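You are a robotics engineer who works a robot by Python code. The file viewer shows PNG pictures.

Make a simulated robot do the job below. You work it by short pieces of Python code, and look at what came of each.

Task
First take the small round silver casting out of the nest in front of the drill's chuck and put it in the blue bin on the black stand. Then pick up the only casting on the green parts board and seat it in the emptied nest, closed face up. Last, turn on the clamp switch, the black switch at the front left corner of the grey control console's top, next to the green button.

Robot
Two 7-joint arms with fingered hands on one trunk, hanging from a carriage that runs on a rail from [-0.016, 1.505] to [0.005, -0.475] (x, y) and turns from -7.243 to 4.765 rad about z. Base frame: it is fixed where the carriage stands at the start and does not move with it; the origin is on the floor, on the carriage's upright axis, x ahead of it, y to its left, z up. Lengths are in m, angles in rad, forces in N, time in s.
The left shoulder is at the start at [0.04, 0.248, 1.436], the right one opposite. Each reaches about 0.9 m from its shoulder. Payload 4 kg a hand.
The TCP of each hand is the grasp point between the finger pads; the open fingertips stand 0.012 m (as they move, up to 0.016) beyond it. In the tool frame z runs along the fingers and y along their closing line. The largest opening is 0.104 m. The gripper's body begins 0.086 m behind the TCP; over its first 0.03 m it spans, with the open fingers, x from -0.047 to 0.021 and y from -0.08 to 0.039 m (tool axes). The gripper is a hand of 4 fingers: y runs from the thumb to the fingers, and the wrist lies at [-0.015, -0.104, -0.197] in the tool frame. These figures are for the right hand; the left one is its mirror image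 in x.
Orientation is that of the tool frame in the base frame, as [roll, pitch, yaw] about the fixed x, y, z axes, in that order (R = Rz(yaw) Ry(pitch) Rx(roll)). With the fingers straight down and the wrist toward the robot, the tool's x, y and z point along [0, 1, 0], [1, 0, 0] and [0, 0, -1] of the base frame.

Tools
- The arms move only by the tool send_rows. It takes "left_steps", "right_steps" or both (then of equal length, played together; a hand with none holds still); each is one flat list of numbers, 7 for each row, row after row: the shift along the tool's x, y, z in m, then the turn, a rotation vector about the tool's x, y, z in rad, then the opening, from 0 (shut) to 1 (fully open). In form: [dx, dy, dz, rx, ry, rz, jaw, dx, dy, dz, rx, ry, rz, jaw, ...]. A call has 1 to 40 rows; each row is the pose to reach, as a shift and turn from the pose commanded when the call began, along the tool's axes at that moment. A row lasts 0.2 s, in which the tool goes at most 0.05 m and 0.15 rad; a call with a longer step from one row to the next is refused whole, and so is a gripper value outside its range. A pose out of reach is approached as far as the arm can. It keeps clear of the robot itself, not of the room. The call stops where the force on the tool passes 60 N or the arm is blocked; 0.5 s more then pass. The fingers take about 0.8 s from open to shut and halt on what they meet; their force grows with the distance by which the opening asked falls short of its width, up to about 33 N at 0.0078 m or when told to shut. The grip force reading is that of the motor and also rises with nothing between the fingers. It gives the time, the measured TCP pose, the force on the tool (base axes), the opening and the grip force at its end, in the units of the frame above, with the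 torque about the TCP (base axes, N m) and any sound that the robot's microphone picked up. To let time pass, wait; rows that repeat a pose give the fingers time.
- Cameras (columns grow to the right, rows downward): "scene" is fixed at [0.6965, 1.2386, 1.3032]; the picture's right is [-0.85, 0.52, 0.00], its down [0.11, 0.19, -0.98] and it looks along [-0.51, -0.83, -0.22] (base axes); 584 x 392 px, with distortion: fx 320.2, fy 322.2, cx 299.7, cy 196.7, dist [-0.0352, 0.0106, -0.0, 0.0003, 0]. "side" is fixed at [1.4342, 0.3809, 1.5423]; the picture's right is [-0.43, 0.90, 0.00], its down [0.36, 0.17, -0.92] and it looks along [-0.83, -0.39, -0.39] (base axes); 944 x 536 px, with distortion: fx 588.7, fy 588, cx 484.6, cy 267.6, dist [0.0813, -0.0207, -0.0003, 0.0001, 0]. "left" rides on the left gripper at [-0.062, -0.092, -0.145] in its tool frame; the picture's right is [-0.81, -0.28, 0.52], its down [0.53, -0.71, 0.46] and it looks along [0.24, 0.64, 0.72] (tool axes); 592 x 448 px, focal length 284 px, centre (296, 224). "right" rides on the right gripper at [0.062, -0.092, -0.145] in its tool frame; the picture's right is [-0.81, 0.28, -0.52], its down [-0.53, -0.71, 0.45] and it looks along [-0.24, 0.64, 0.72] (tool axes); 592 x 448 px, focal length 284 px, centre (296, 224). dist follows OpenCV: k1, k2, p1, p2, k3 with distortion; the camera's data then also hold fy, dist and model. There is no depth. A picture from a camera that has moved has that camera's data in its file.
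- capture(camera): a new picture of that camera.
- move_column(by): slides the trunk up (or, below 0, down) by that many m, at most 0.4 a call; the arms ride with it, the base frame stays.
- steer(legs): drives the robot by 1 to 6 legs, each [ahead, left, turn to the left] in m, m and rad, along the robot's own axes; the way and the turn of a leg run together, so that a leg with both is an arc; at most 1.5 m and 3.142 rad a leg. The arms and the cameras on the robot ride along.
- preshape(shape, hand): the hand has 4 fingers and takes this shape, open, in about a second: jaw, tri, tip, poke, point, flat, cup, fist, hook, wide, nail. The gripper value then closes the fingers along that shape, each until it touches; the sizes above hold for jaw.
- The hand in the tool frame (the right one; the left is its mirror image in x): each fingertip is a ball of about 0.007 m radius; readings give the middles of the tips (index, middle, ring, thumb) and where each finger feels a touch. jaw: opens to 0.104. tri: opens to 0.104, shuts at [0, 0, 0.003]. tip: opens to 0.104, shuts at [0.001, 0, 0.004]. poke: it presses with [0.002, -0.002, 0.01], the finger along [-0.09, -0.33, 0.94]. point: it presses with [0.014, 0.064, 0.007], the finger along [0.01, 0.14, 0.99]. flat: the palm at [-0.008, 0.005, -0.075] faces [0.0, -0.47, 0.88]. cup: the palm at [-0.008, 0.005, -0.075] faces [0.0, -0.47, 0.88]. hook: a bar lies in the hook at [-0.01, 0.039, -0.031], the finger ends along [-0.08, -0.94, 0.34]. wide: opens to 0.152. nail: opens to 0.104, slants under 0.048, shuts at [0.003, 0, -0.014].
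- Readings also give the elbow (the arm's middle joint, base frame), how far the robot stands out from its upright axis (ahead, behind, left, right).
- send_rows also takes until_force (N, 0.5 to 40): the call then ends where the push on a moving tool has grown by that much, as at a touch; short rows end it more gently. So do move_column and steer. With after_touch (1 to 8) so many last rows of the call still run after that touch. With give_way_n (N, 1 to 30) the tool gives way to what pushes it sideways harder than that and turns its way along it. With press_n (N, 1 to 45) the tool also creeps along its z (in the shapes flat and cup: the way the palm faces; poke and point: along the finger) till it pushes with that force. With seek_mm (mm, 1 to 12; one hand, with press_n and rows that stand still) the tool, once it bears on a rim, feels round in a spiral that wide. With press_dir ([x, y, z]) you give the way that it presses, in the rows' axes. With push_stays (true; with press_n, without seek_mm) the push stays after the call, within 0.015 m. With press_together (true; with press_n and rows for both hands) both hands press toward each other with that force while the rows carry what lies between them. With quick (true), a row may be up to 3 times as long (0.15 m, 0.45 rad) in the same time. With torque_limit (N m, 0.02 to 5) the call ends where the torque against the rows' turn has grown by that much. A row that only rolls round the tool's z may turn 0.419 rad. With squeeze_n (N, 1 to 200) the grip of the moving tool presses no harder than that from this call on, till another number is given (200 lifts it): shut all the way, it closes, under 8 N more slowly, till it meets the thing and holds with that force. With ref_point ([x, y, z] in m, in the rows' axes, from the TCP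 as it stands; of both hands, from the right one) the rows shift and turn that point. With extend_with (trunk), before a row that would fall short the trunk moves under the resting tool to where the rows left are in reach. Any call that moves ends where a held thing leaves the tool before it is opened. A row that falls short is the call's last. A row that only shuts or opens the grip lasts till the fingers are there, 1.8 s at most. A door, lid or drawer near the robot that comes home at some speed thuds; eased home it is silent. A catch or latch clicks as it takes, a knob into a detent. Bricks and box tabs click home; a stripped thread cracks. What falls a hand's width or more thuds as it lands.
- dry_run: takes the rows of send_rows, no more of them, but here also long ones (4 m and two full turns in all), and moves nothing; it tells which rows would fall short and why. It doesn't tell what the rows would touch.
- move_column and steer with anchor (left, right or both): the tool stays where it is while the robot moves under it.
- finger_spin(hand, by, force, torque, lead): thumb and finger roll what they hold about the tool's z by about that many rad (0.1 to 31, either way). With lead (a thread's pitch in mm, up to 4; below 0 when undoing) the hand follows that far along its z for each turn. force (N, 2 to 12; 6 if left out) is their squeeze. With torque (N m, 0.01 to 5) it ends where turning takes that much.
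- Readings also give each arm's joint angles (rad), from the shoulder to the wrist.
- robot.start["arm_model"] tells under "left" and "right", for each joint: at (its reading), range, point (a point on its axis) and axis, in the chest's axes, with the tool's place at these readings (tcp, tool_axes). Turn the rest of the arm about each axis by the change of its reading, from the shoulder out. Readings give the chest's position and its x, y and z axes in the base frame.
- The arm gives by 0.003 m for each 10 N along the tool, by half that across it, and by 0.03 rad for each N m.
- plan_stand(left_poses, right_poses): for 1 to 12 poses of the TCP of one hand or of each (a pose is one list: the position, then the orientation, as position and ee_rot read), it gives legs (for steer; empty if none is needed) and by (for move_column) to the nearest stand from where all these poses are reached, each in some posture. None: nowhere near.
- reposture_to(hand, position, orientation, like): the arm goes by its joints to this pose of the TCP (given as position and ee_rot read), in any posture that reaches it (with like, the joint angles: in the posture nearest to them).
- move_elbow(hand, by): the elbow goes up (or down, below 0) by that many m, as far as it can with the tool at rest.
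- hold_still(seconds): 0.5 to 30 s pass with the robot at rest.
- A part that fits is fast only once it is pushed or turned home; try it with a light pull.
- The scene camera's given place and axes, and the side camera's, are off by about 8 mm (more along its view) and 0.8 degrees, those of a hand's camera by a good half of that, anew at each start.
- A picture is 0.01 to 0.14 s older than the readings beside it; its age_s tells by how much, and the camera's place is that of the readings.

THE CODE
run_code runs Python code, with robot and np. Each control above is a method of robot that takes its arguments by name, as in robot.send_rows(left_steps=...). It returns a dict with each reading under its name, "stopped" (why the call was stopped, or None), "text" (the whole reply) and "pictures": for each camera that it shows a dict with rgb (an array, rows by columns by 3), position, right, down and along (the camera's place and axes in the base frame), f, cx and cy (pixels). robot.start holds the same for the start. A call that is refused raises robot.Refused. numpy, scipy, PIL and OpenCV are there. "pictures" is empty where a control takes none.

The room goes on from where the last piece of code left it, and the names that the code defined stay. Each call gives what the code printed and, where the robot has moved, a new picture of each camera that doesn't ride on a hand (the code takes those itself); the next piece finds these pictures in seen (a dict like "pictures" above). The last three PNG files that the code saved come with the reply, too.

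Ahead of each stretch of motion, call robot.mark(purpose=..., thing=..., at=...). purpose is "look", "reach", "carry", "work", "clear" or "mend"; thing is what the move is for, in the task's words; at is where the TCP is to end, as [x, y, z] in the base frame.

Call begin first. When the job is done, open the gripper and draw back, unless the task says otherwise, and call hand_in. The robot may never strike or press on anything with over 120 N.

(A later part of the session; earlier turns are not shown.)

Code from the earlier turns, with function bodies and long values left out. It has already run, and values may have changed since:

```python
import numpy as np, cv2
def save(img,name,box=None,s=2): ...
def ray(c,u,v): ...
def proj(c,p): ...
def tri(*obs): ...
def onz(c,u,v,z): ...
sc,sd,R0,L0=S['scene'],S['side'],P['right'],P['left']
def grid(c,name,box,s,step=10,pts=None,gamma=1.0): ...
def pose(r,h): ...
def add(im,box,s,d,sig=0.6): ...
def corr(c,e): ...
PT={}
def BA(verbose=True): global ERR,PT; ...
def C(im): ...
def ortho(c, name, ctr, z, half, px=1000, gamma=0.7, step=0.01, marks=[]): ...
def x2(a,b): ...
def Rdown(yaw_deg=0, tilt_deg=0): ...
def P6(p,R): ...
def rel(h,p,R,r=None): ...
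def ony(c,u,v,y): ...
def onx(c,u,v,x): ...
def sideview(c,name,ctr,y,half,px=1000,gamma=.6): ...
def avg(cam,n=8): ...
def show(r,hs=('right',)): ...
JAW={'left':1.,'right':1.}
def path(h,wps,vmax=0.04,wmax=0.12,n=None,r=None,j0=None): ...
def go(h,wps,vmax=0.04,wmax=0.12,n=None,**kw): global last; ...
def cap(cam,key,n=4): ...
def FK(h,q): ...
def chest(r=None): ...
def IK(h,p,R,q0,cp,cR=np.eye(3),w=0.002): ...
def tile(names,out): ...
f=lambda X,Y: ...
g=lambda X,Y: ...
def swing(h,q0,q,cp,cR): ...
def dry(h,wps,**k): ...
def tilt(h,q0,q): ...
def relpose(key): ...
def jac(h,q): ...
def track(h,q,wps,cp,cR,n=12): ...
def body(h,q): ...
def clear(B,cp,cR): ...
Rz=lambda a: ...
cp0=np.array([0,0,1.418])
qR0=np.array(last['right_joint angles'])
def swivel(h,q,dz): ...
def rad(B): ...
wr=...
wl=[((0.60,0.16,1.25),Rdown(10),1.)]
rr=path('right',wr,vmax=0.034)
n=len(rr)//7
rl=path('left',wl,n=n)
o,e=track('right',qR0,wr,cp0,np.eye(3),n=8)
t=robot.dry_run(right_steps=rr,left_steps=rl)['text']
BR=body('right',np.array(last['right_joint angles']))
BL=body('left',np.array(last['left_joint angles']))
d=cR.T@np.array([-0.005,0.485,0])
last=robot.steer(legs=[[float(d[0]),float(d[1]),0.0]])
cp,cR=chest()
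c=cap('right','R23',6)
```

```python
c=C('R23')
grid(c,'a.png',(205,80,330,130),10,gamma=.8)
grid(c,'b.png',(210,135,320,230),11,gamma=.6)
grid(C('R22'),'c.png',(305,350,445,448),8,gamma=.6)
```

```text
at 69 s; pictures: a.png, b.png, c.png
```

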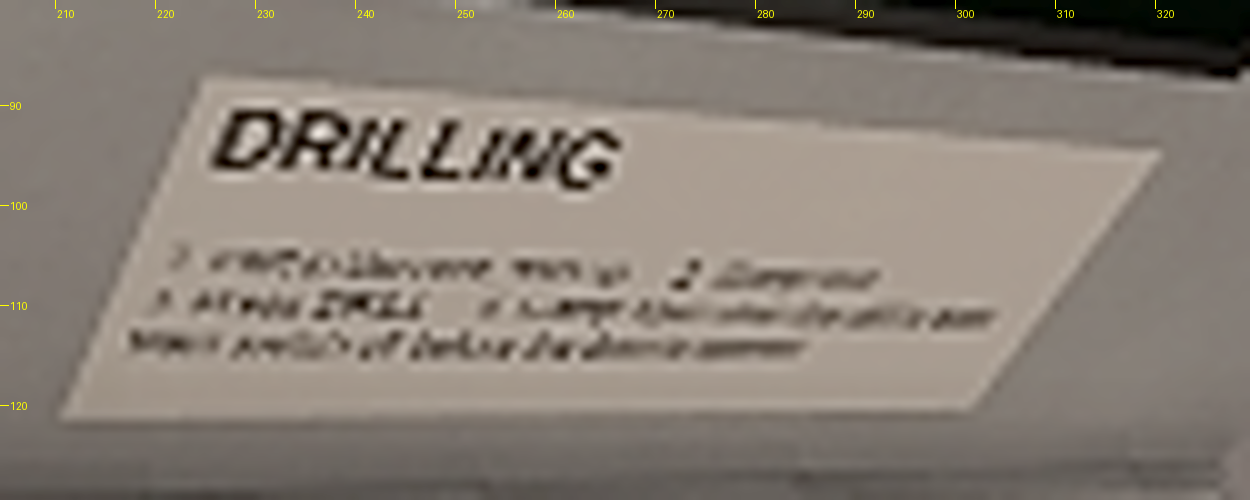

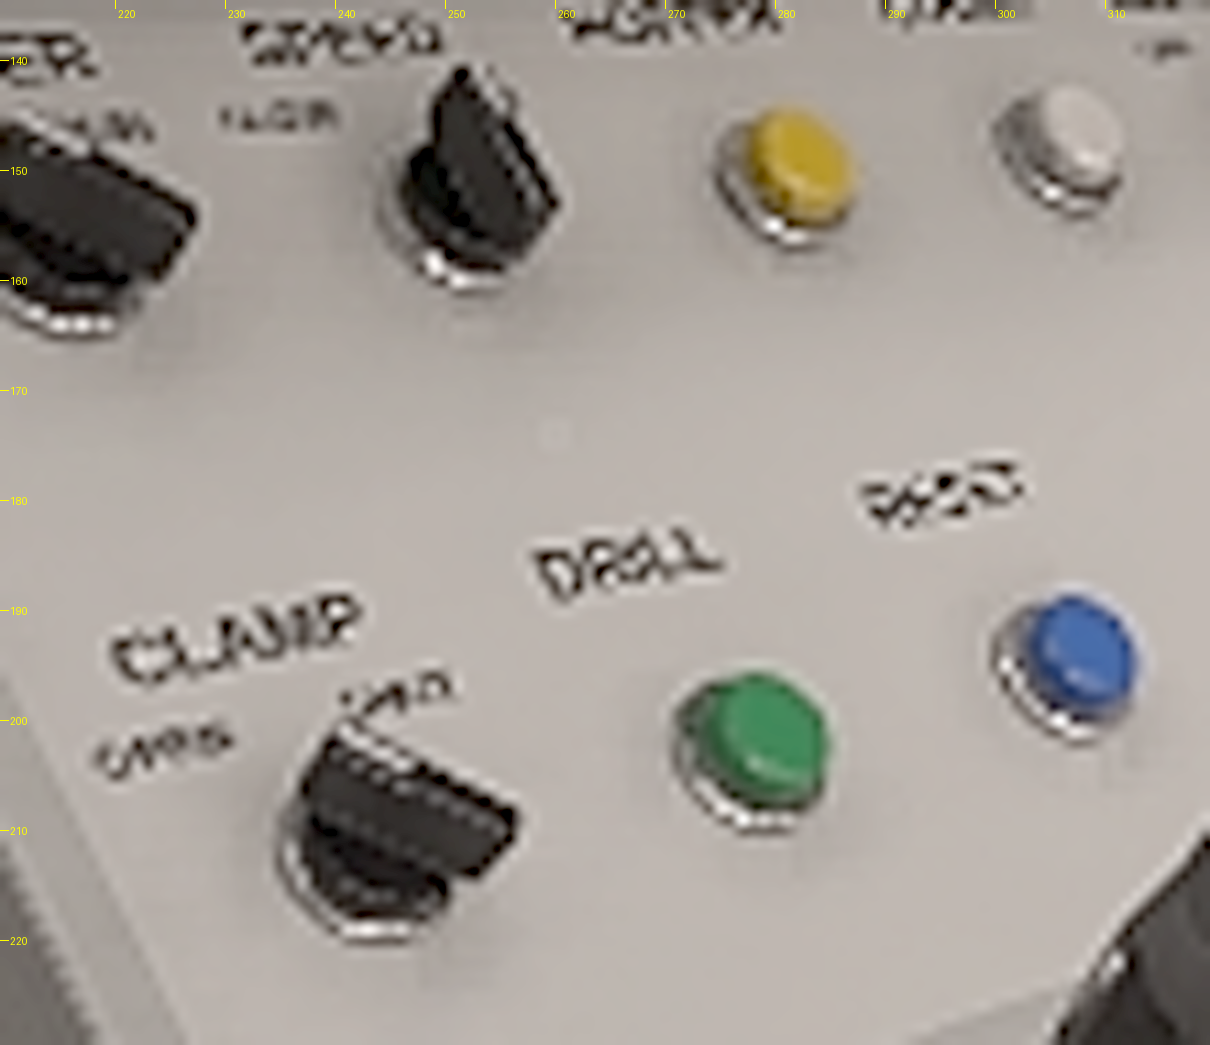

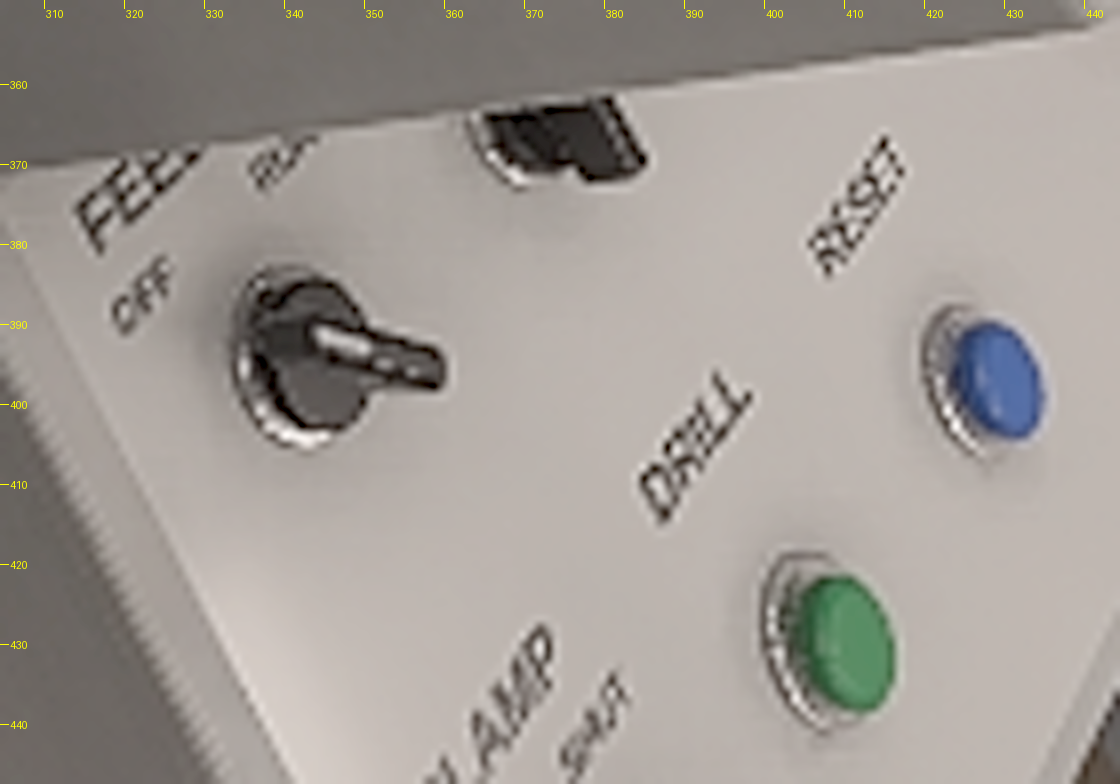

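```python
add('R23',(210,135),11,dict(green=(772,728),blue=(1087,650),tDR=(625,567),tRE=(942,493),sw=(430,772)),.5)
add('R22',(305,350),8,dict(green=(853,644),blue=(1001,379),tDR=(695,448),tRE=(858,205),fsw=(380,352)),.5)
add('R23',(0,0),2,dict(ccor=(463,517),fsw=(438,301)),.7)
BA()
for k in ['sw','fsw','green','blue','tDR','tRE','ccor']: print(k,PT[k].round(4))
c=C('R23');zt=PT['tDR'][2]
print('bezel',onz(c,210+368/11-.5,135+852/11-.5,zt+0.003))
for z in (0.922,0.926,0.93): 
    a,b=onz(c,210+342/11-.5,135+726/11-.5,z),onz(c,210+518/11-.5,135+818/11-.5,z);print(z,a,b,((a+b)/2).round(4),np.linalg.norm(a-b).round(4),np.degrees(np.arctan2(*(a-b)[[1,0]])).round(1))
qR0=np.array(last['right_joint angles'])
SW=np.array([-0.4565,0.484,0.92])
o,e=track('right',qR0,[((-0.41,0.53,1.07),Rdown(223)),(SW+[0,0,0.065],Rdown(225)),(SW,Rdown(225)),(SW,Rdown(180)),(SW,Rdown(135))],cp,cR,n=10)
for i in range(0,51,5): print(o[i].round(2),clear(body('right',o[i]),cp,cR),(cR@FK('right',o[i])[2][3]+cp).round(2))
```

```text
scene [ 0.002   0.001   0.004  -0.0104 -0.0148 -0.0009]
side [ 0.0031  0.0032 -0.0032 -0.004  -0.0056  0.0027]
right [-0.0038 -0.0003  0.0001 -0.0086  0.0065  0.0018]
left [ 0.0026 -0.0024  0.005  -0.0003  0.0046 -0.0011]
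rms 0.6233479407680099 [('sd', 'cross3', array([ 2.6, -0.3])), ('R0', 'drain', array([-2.7,  0.4]))]
sw [-0.4627  0.4816  0.9254]
fsw [-0.4582  0.3588  0.9283]
green [-0.5455  0.483   0.9129]
blue [-0.6329  0.4821  0.9117]
tDR [-0.5439  0.4381  0.9003]
tRE [-0.6307  0.4355  0.901 ]
ccor [-0.4005  0.5567  0.8966]
bezel [-0.4598  0.4831  0.9033]
0.922 [-0.4541  0.4677  0.922 ] [-0.4774  0.4913  0.922 ] [-0.4658  0.4795  0.922 ] 0.0332 -45.4
0.926 [-0.4513  0.4695  0.926 ] [-0.4744  0.4928  0.926 ] [-0.4628  0.4812  0.926 ] 0.0328 -45.2
0.93 [-0.4486  0.4713  0.93  ] [-0.4714  0.4944  0.93  ] [-0.46    0.4828  0.93  ] 0.0325 -45.4
[ 0.93  2.16 -1.26  2.28  2.23 -0.69 -0.92] (0.216, 'hopper', 0) [0.11 0.72 1.52]
[ 0.7   1.86 -1.11  2.25  1.88 -0.55 -0.57] (0.176, 'hopper', 3) [0.03 0.76 1.48]
[ 0.64  1.49 -1.05  2.11  1.47 -0.63 -0.28] (0.135, 'hopper', 3) [-0.05  0.77  1.38]
[ 0.63  1.32 -1.08  2.    1.35 -0.64 -0.26] (0.105, 'hopper', 3) [-0.08  0.76  1.34]
[ 0.62  1.17 -1.11  1.87  1.28 -0.63 -0.27] (0.092, 'hopper', 3) [-0.11  0.74  1.3 ]
[ 0.59  1.12 -1.13  1.79  1.27 -0.58 -0.3 ] (0.091, 'hopper', 3) [-0.11  0.73  1.29]
[ 0.57  1.07 -1.16  1.71  1.27 -0.54 -0.35] (0.091, 'hopper', 3) [-0.12  0.72  1.27]
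[ 0.4   1.05 -1.01  1.83  0.65 -0.62  0.45] (0.067, 'hopper', 3) [-0.1   0.72  1.25]
[ 0.25  0.95 -0.87  1.89  0.28 -0.88  0.95] (0.07, 'hopper', 2) [-0.08  0.7   1.22]
[ 0.2   0.81 -0.8   1.9   0.08 -1.19  1.27] (0.039, 'hopper', 2) [-0.08  0.67  1.19]
[ 0.2   0.65 -0.75  1.84 -0.03 -1.48  1.52] (0.02, 'hopper', 2) [-0.09  0.63  1.16]
at 69 s; pictures: none, as the robot has not moved
```

```python
last=robot.preshape(shape='tri',hand='right');JAW['right']=1.;show(last)
wps=[((-0.415,0.528,1.07),Rdown(223),.5),((-0.4585,0.4835,0.985),Rdown(225),.30)]
t=dry('right',wps+[((-0.459,0.483,0.925),Rdown(225),.3),((-0.459,0.483,0.925),Rdown(180),.3),((-0.459,0.483,0.925),Rdown(130),.3)]);print(t)
if t.startswith('every'):
    go('right',wps,vmax=0.036)
    p,R=pose(last,'right');tp=np.array([p+R@np.array(t) for t in last['right_fingertips']]);print(tp.round(4))
    c=cap('right','R24',6);grid(c,'a.png',(0,0,592,448),2,step=50,gamma=.7)
    grid(c,'b.png',(210,220,340,350),8,gamma=.55,pts=proj(c,tp))
    ortho(c,'c.png',(-0.459,0.483),0.93,0.04,step=.005,gamma=.55,marks=[(-0.459,0.483,.0163),(-0.459,0.483,.0003)])
```

```text
stopped: None t 70.3
right [-0.286, 0.6495, 1.1883] [-3.141, 0.0, -0.908] F [-0.1, 0.2, -0.2] M [0.02, -0.02, -0.06] gap 0.0949 grip 0.1
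 tips [[0.0068, 0.0558, 0.0032], [-0.0101, 0.0551, 0.0044], [-0.0249, -0.0068, -0.0548], [0.0003, -0.0583, 0.0018]] 
 q [0.93, 2.164, -1.257, 2.283, 2.232, -0.686, -0.92] elbow [0.1176, 0.7236, 1.5168]
{'trunk travel left (down, up)': [-0.539, 0.224], 'robot x, y, heading': [-0.002, 0.1947, 3.076], 'stands out': [0.677, 0.153, 0.501, 0.602], 'chest position': [-0.0024, 0.1952, 1.4167]}
every row is in reach
stopped: None t 73.0
right [-0.4582, 0.4847, 0.9849] [3.139, 0.001, -0.788] F [-0.4, -0.1, -0.1] M [0.02, 0.01, 0.04] gap 0.0363 grip 0.1
 tips [[0.0094, 0.0238, 0.0036], [-0.0087, 0.0258, 0.0037], [-0.0249, -0.0068, -0.0548], [0.0003, -0.0267, 0.003]] 
 q [0.602, 1.157, -1.082, 1.862, 1.265, -0.644, -0.265] elbow [-0.1051, 0.7383, 1.2976]
{"right joints allow a turn about the tool's z of": [2.967, -2.967], 'trunk travel left (down, up)': [-0.539, 0.224], 'robot x, y, heading': [-0.002, 0.1947, 3.076], 'stands out': [0.677, 0.094, 0.501, 0.611], 'chest position': [-0.0024, 0.1952, 1.4167]}
[[-0.4685  0.4612  0.9814]
 [-0.4826  0.4727  0.9813]
 [-0.4708  0.5072  1.0397]
 [-0.4391  0.5033  0.9818]]
at 73 s; pictures: scene, side, a.png, b.png, c.png
```

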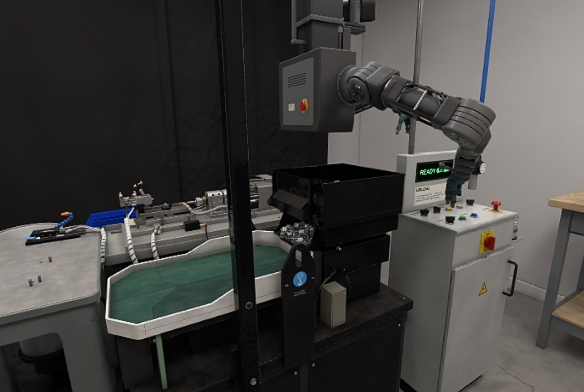

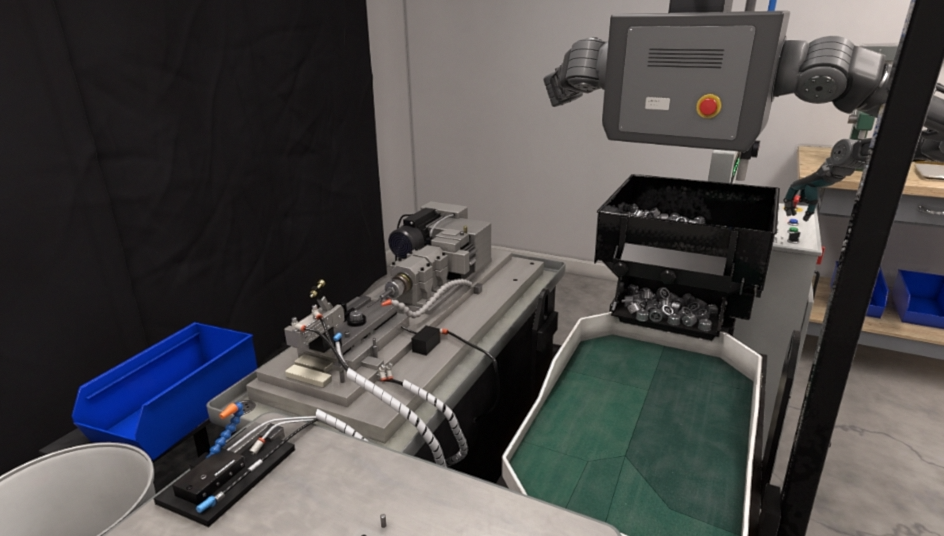

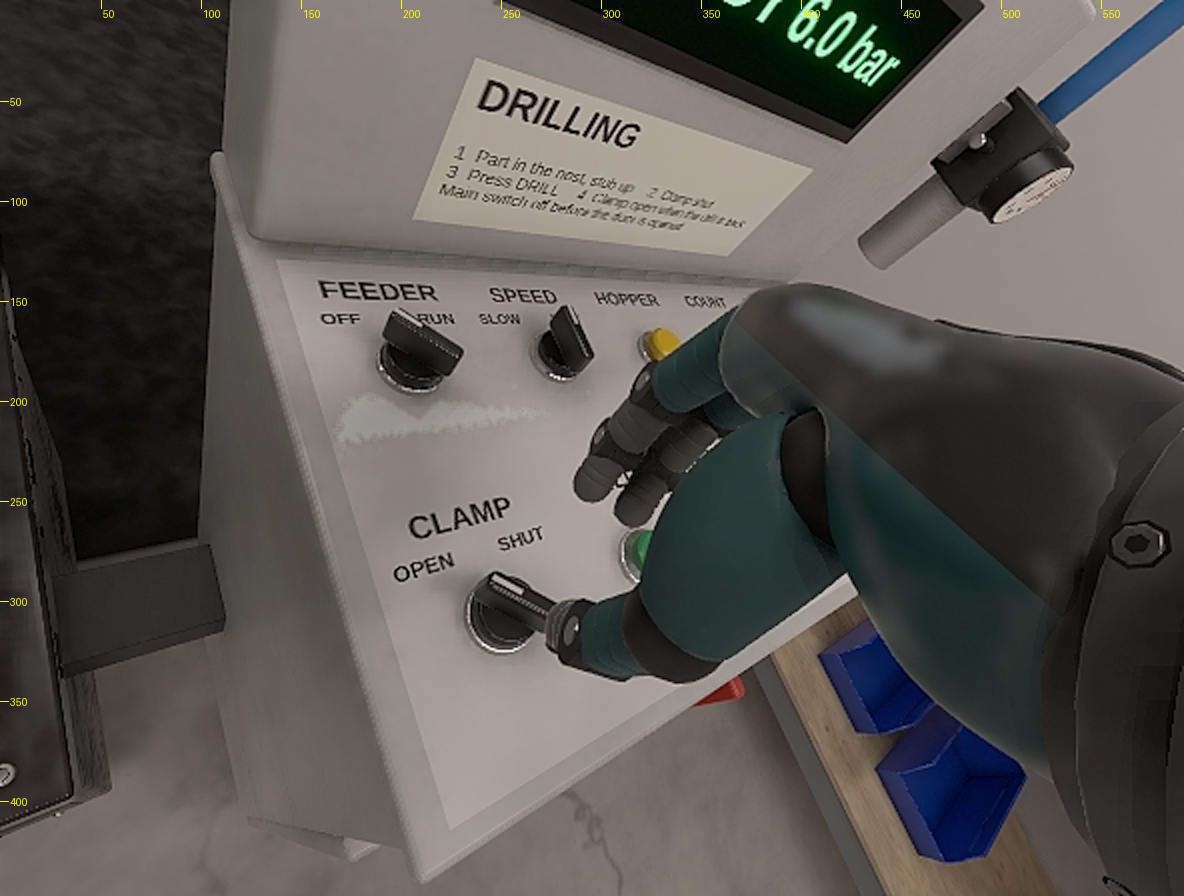

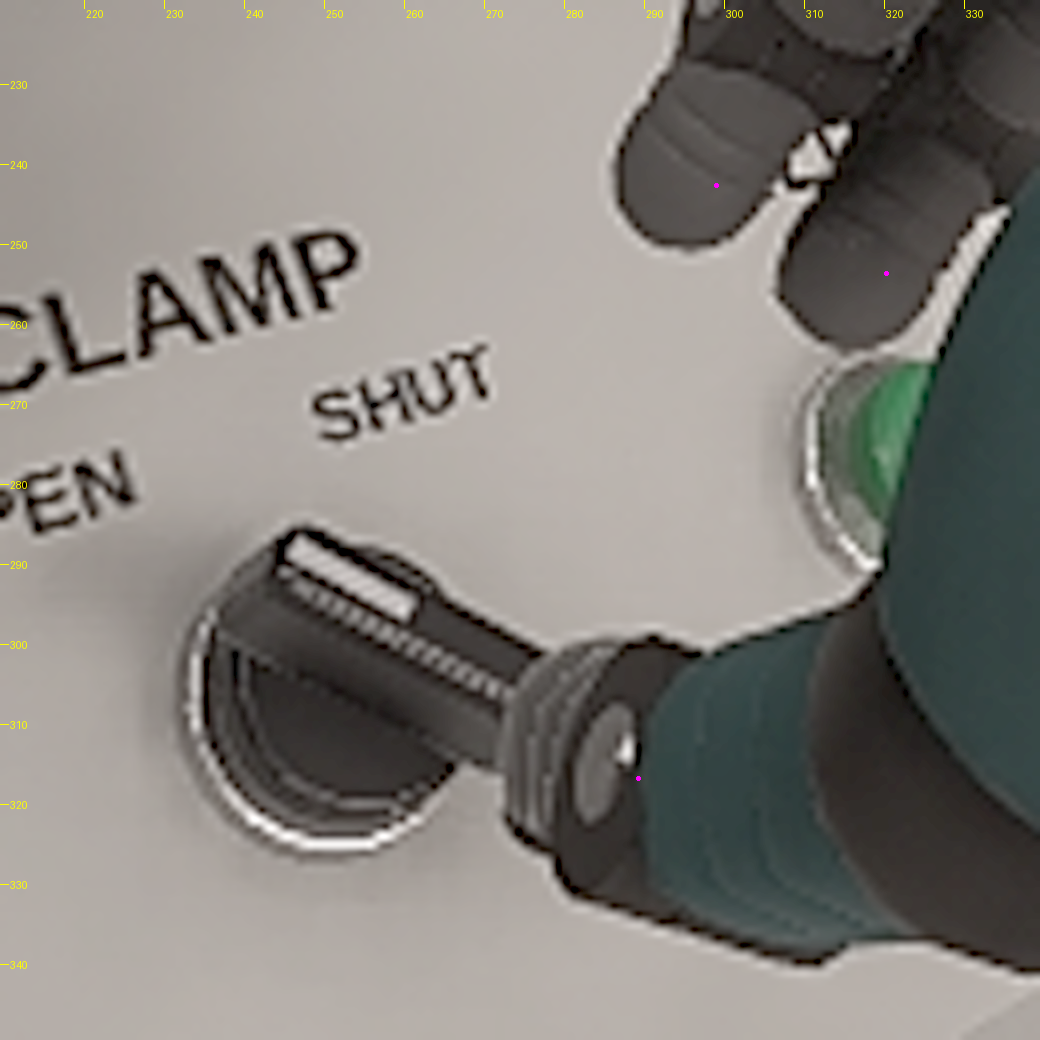

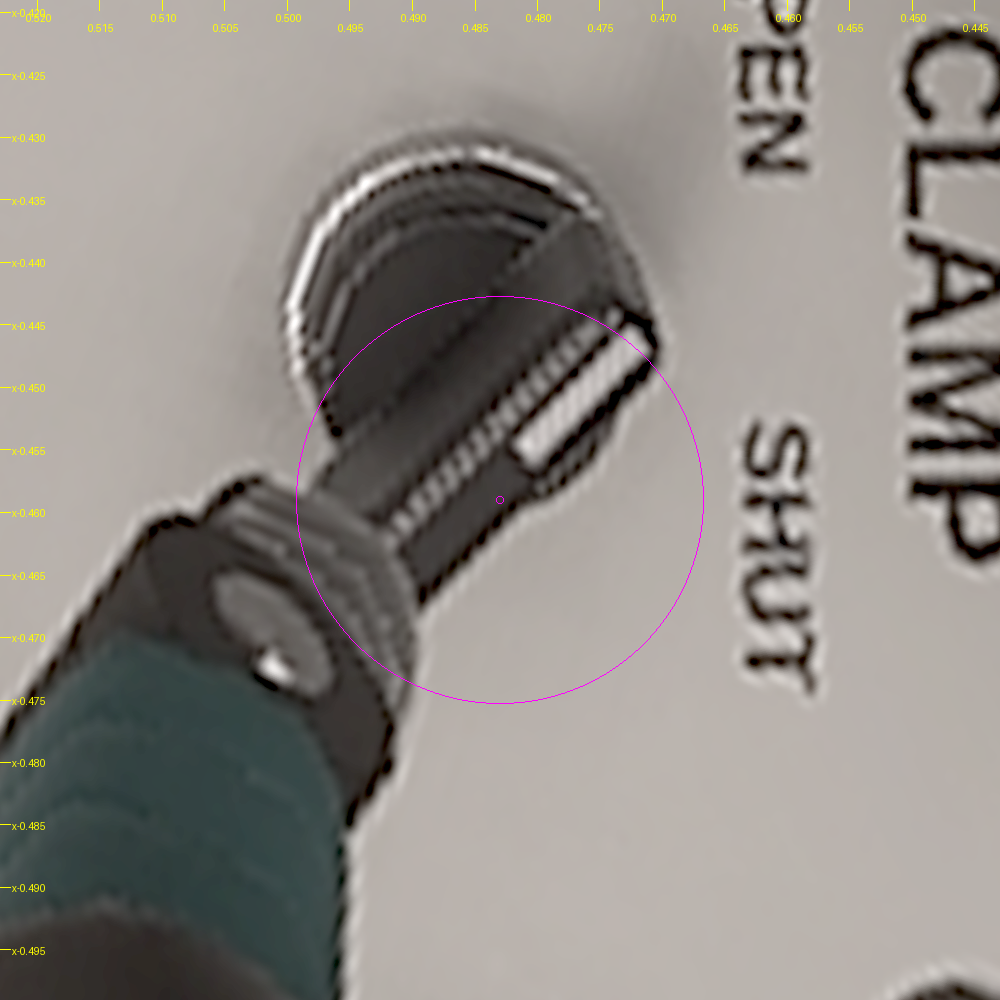

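```python
c=C('R24')
f=lambda X,Y:(c,210+X/8-.5,220+Y/8-.5)
print('SHUT text',tri(f(404,394),(C('R22'),305+594/8-.5,350+728/8-.5),(C('R23'),210+397/11-.5,135+692/11-.5)))
print('pointer end',tri(f(291,545),(C('R23'),210+343/11-.5,135+729/11-.5)))
ortho(c,'t1.png',(-0.459,0.483),0.903,0.025,px=600,step=.005,gamma=.5,marks=[(-0.459,0.483,.0145),(-0.459,0.483,.0003)])
ortho(c,'t2.png',(-0.459,0.483),0.914,0.025,px=600,step=.005,gamma=.5,marks=[(-0.459,0.483,.012),(-0.459,0.483,.0003)])
ortho(c,'t3.png',(-0.459,0.483),0.927,0.025,px=600,step=.005,gamma=.5,marks=[(-0.459,0.483,.0163),(-0.459,0.483,.0003)])
tile(['t1.png','t2.png','t3.png'],'a.png')
print(robot.dry_run(right_steps=[0,0,0,0,0,0,0.3])['text'])
```

```text
SHUT text (array([-0.4814,  0.4543,  0.901 ]), [0.0007, 0.0001, 0.0006])
pointer end (array([-0.446 ,  0.4724,  0.932 ]), [0.0011, 0.0011])
every row is in reach
right fingertips at the last pose, as now bent (base frame): [[-0.47, 0.459, 0.981], [-0.483, 0.471, 0.981], [-0.472, 0.505, 1.04], [-0.441, 0.501, 0.982]]
at 73 s; pictures: scene, side, t2.png, t3.png, a.png
```

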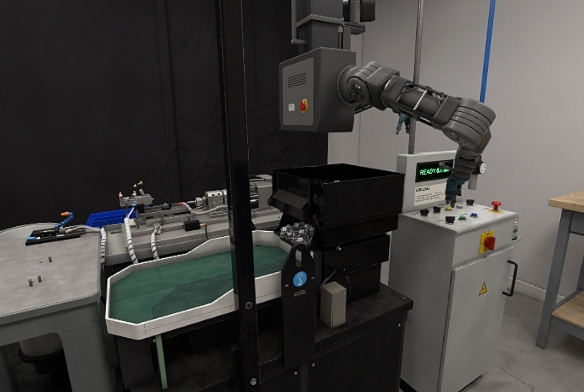

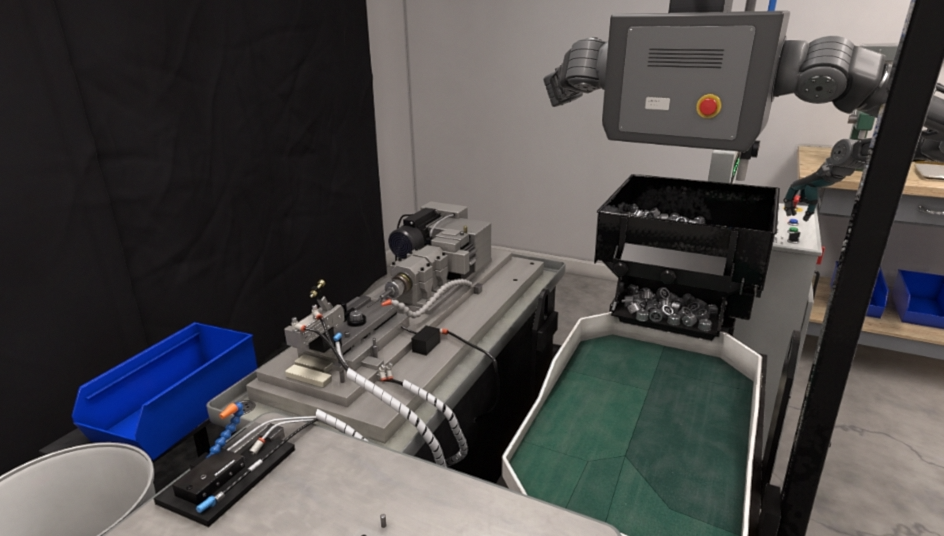

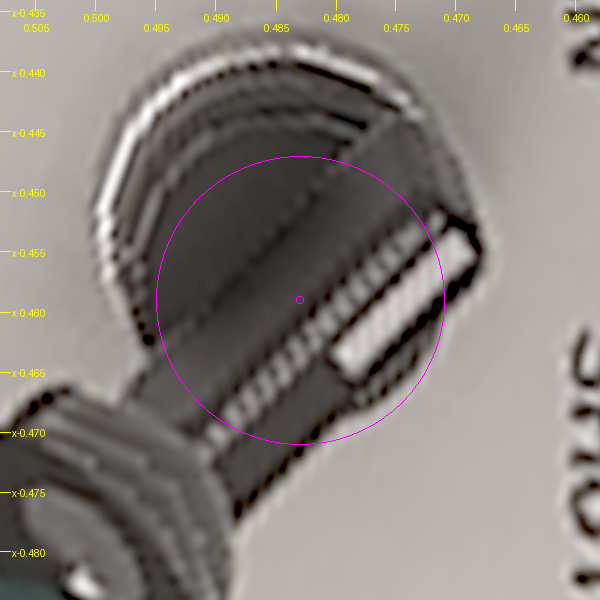

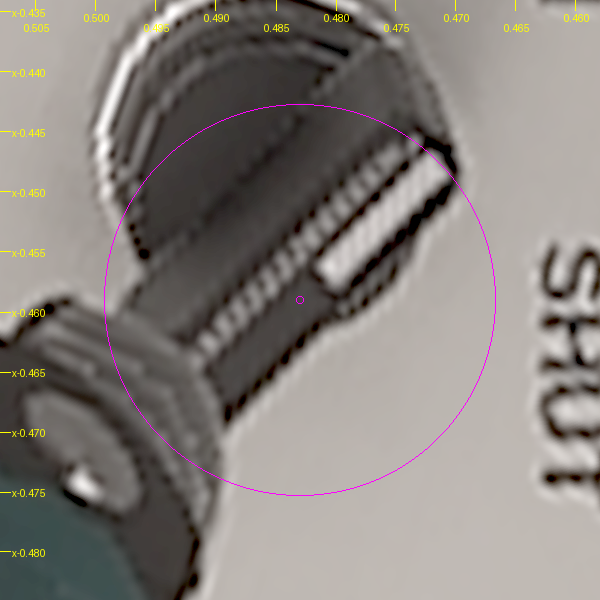

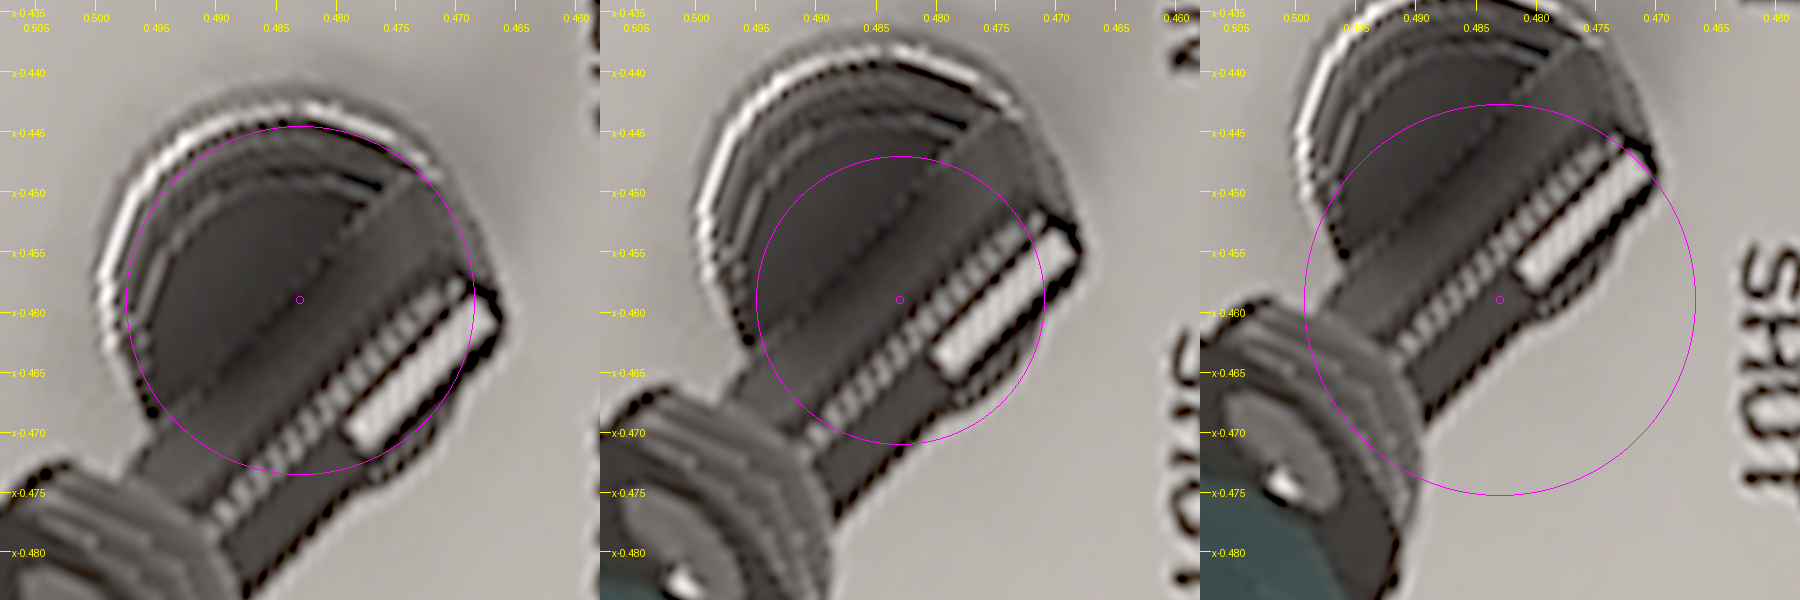

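```python
rows=[]
for z,j in [(0.008,.29),(0.022,.27),(0.037,.25),(0.050,.24),(0.058,.23),(0.061,.22)]: rows+=[0,0,z,0,0,0,j]
last=robot.send_rows(right_steps=rows);JAW['right']=.22;show(last)
p,R=pose(last,'right');tp=np.array([p+R@np.array(t) for t in last['right_fingertips']]);print(tp.round(4))
c=cap('right','R25',4)
grid(c,'a.png',(230,200,360,330),7,gamma=.55,pts=proj(c,tp))
ortho(c,'b.png',(-0.4585,0.483),0.9265,0.035,px=800,step=.005,gamma=.5,marks=[(-0.4585,0.483,.0163),(-0.4585,0.483,.0003)]+[(*t[:2],.007) for t in tp[[0,1,3]]])
```

```text
stopped: None t 74.7
right [-0.4572, 0.4815, 0.9251] [3.139, 0.003, -0.788] F [0.5, 0.1, 0.0] M [0.0, -0.01, 0.03] gap 0.0248 grip 0.0
 tips [[0.0079, 0.0176, 0.0032], [-0.0083, 0.0196, 0.0044], [-0.0254, -0.0064, -0.056], [-0.0002, -0.0169, 0.0023]] 
 q [0.576, 1.072, -1.154, 1.726, 1.25, -0.546, -0.328] elbow [-0.1152, 0.7243, 1.2711]
{"right joints allow a turn about the tool's z of": [2.967, -2.793], 'trunk travel left (down, up)': [-0.539, 0.224], 'robot x, y, heading': [-0.002, 0.1947, 3.076], 'stands out': [0.677, 0.094, 0.501, 0.596], 'chest position': [-0.0028, 0.1969, 1.4159]}
[[-0.4641  0.4635  0.9219]
 [-0.477   0.4736  0.9208]
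 [-0.4704  0.504   0.9812]
 [-0.4454  0.4936  0.9228]]
at 75 s; pictures: scene, side, a.png, b.png
```

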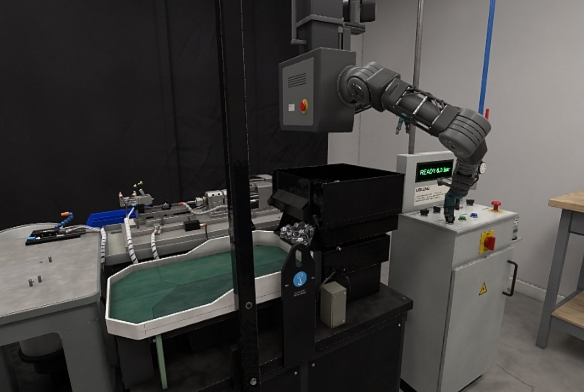

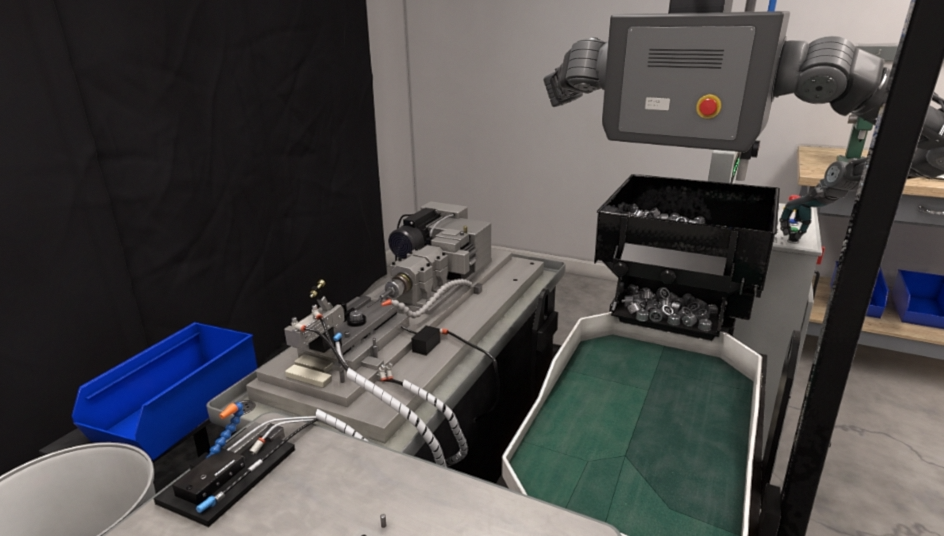

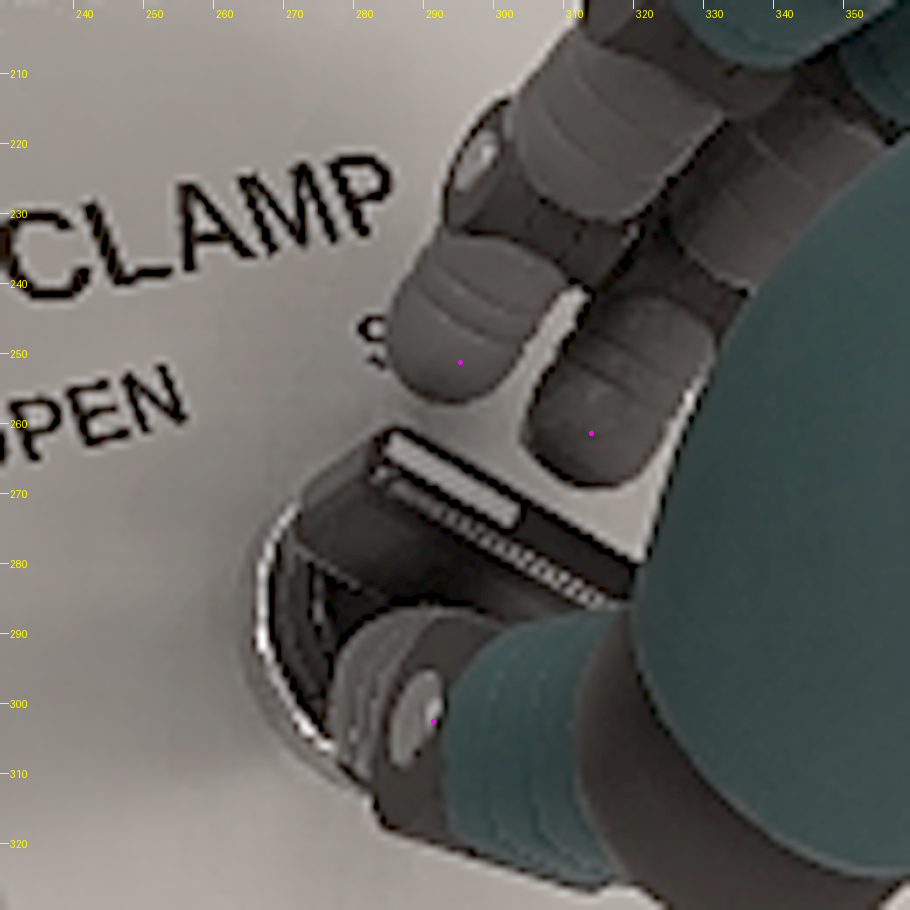

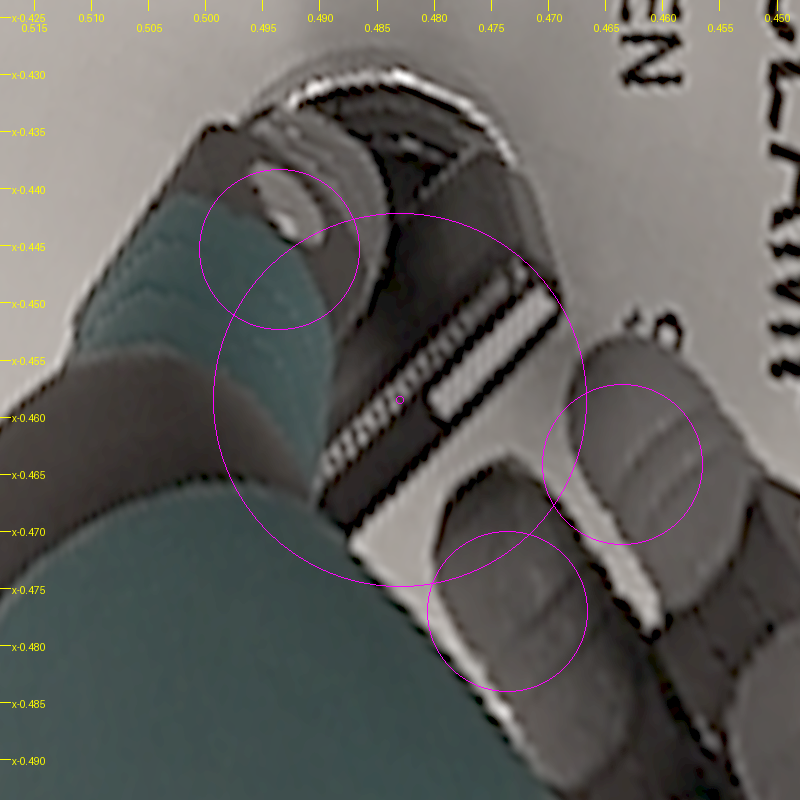

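```python
last=robot.send_rows(right_steps=[-0.0015,0.0007,0.001,0,0,0,0.15, -0.0015,0.0007,0.001,0,0,0,0.0],squeeze_n=16);JAW['right']=0;show(last)
c=cap('right','R26',4)
grid(c,'a.png',(230,200,360,330),7,gamma=.55)
```

```text
stopped: None t 76.2
right [-0.4616, 0.4838, 0.9239] [3.139, 0.003, -0.788] F [0.4, -0.5, 0.5] M [0.02, -0.03, 0.04] gap 0.0079 grip 15.9
 tips [[0.009, 0.0095, 0.0039], [-0.0093, 0.0091, 0.0028], [-0.0254, -0.0064, -0.056], [-0.0002, -0.0113, 0.0028]] 
 q [0.578, 1.066, -1.154, 1.714, 1.262, -0.545, -0.344] elbow [-0.1196, 0.7239, 1.2705]
{'right_touch': [[0.0066, 0.0088, 0.0083], [-0.0089, 0.0035, 0.0025], None, [-0.0002, -0.0089, 0.0065]], "right joints allow a turn about the tool's z of": [2.967, -2.793], 'trunk travel left (down, up)': [-0.539, 0.224], 'robot x, y, heading': [-0.002, 0.1947, 3.076], 'stands out': [0.677, 0.094, 0.501, 0.595], 'chest position': [-0.0028, 0.197, 1.4159]}
at 76 s; pictures: scene, side, a.png
```

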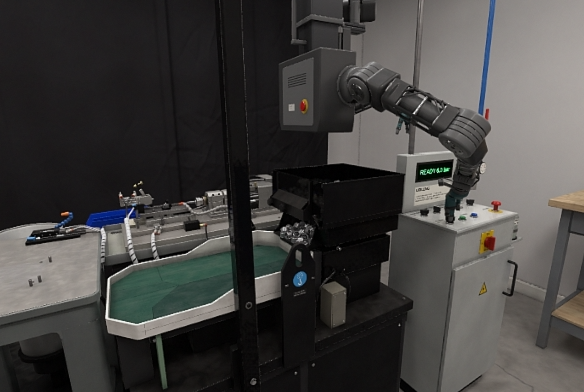

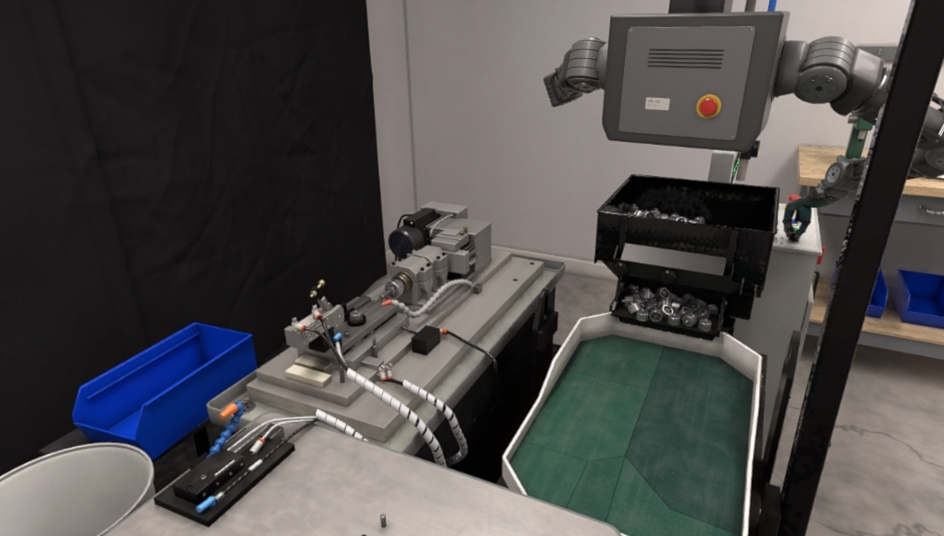

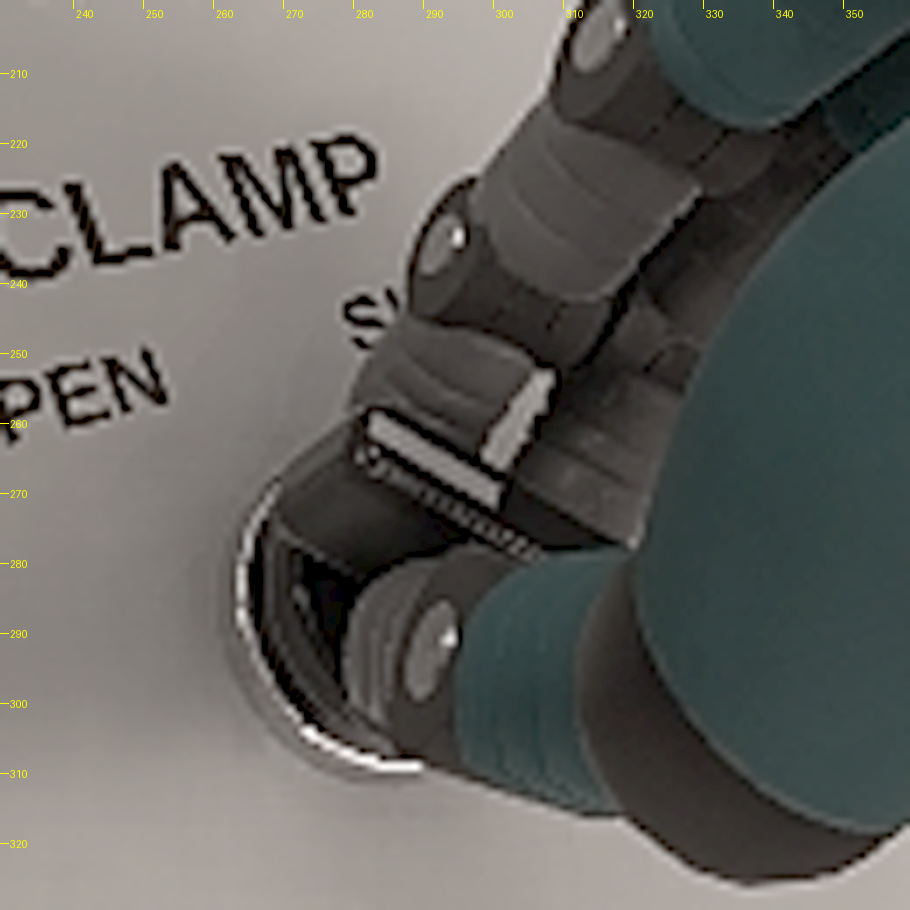

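```python
p,R=pose(last,'right');c=C('R26')
a=onz(c,230+374/7-.5,200+422/7-.5,0.927);b=onz(c,230+495/7-.5,200+496/7-.5,0.927)
print('mark in tool',(R.T@(a-p)).round(4),(R.T@(b-p)).round(4))
cp,cR=chest();o,e=track('right',np.array(last['right_joint angles']),[(p,Rdown(180)),(p,Rdown(135))],cp,cR,n=6);print([clear(body('right',q),cp,cR) for q in o[::3]])
robot.mark(purpose='work',thing='clamp switch',at=[-0.459,0.483,0.924])
w=np.array([.5,1,1,1,1,1,1,1,1,1,1,1,.8,.6,.4]);ang=np.cumsum(w)/w.sum()*1.57
rows=[]
for a_ in ang: rows+=[0,0,0,0,0,float(a_),0]
print(robot.dry_run(right_steps=rows)['text'])
last=robot.send_rows(right_steps=rows,torque_limit=0.6,ref_point=[0.0005,-0.001,0]);show(last);print(last['text'][-600:])
c=cap('right','R27',4)
grid(c,'a.png',(0,0,592,448),2,step=50,gamma=.7)
grid(c,'b.png',(230,200,360,330),7,gamma=.55)
```

```text
mark in tool [ 0.0173  0.0013 -0.0031] [ 0.0042  0.0013 -0.0031]
[(0.095, 'hopper', 3), (0.071, 'hopper', 3), (0.074, 'hopper', 2), (0.043, 'hopper', 2), (0.026, 'hopper', 2)]
every row is in reach
right fingertips at the last pose, as now bent (base frame): [[-0.473, 0.483, 0.919], [-0.461, 0.496, 0.92], [-0.438, 0.496, 0.979], [-0.452, 0.475, 0.92]]
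stopped: None t 79.7
right [-0.4618, 0.4846, 0.9245] [3.139, 0.002, -2.354] F [-2.7, 1.1, 2.9] M [-0.02, 0.04, 0.06] gap 0.0055 grip 16.8
 tips [[0.0084, 0.009, 0.004], [-0.0077, 0.0086, 0.0043], [-0.0244, -0.0056, -0.0659], [0.0012, -0.0105, 0.003]] 
 q [0.206, 0.646, -0.738, 1.84, -0.037, -1.485, 1.503] elbow [-0.093, 0.6268, 1.1554]
{'right_touch': [[0.0082, 0.0038, 0.0034], [-0.0083, 0.004, 0.004], None, [0.0007, -0.006, 0.0029]], "right joints allow a turn about the tool's z of": [1.396, -4.363], 'trunk travel left (down, up)': [-0.539, 0.224], 'robot x, y, heading': [-0.002, 0.1947, 3.076], 'stands out': [0.677, 0.094, 0.501, 0.509], 'chest position': [-0.0017, 0.1957, 1.4158], 'heard': 'click'}
.0244, -0.0056, -0.0659], [0.0012, -0.0105, 0.003]]
right_touch: [[0.0082, 0.0038, 0.0034], [-0.0083, 0.004, 0.004], -, [0.0007, -0.006, 0.0029]]
right_joint angles: [0.206, 0.646, -0.738, 1.84, -0.037, -1.485, 1.503]
right_elbow: [-0.093, 0.6268, 1.1554]
right joints allow a turn about the tool's z of: [1.396, -4.363]
trunk travel left (down, up): [-0.539, 0.224]
robot x, y, heading: [-0.002, 0.1947, 3.076]
stands out: [0.677, 0.094, 0.501, 0.509]
chest position: [-0.0017, 0.1957, 1.4158]
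chest axes: [[-0.9979, 0.0648, 0.0004], [-0.0648, -0.9979, -0.0003], [0.0004, -0.0003, 1.0]]
heard: click
at 80 s; pictures: scene, side, a.png, b.png
```

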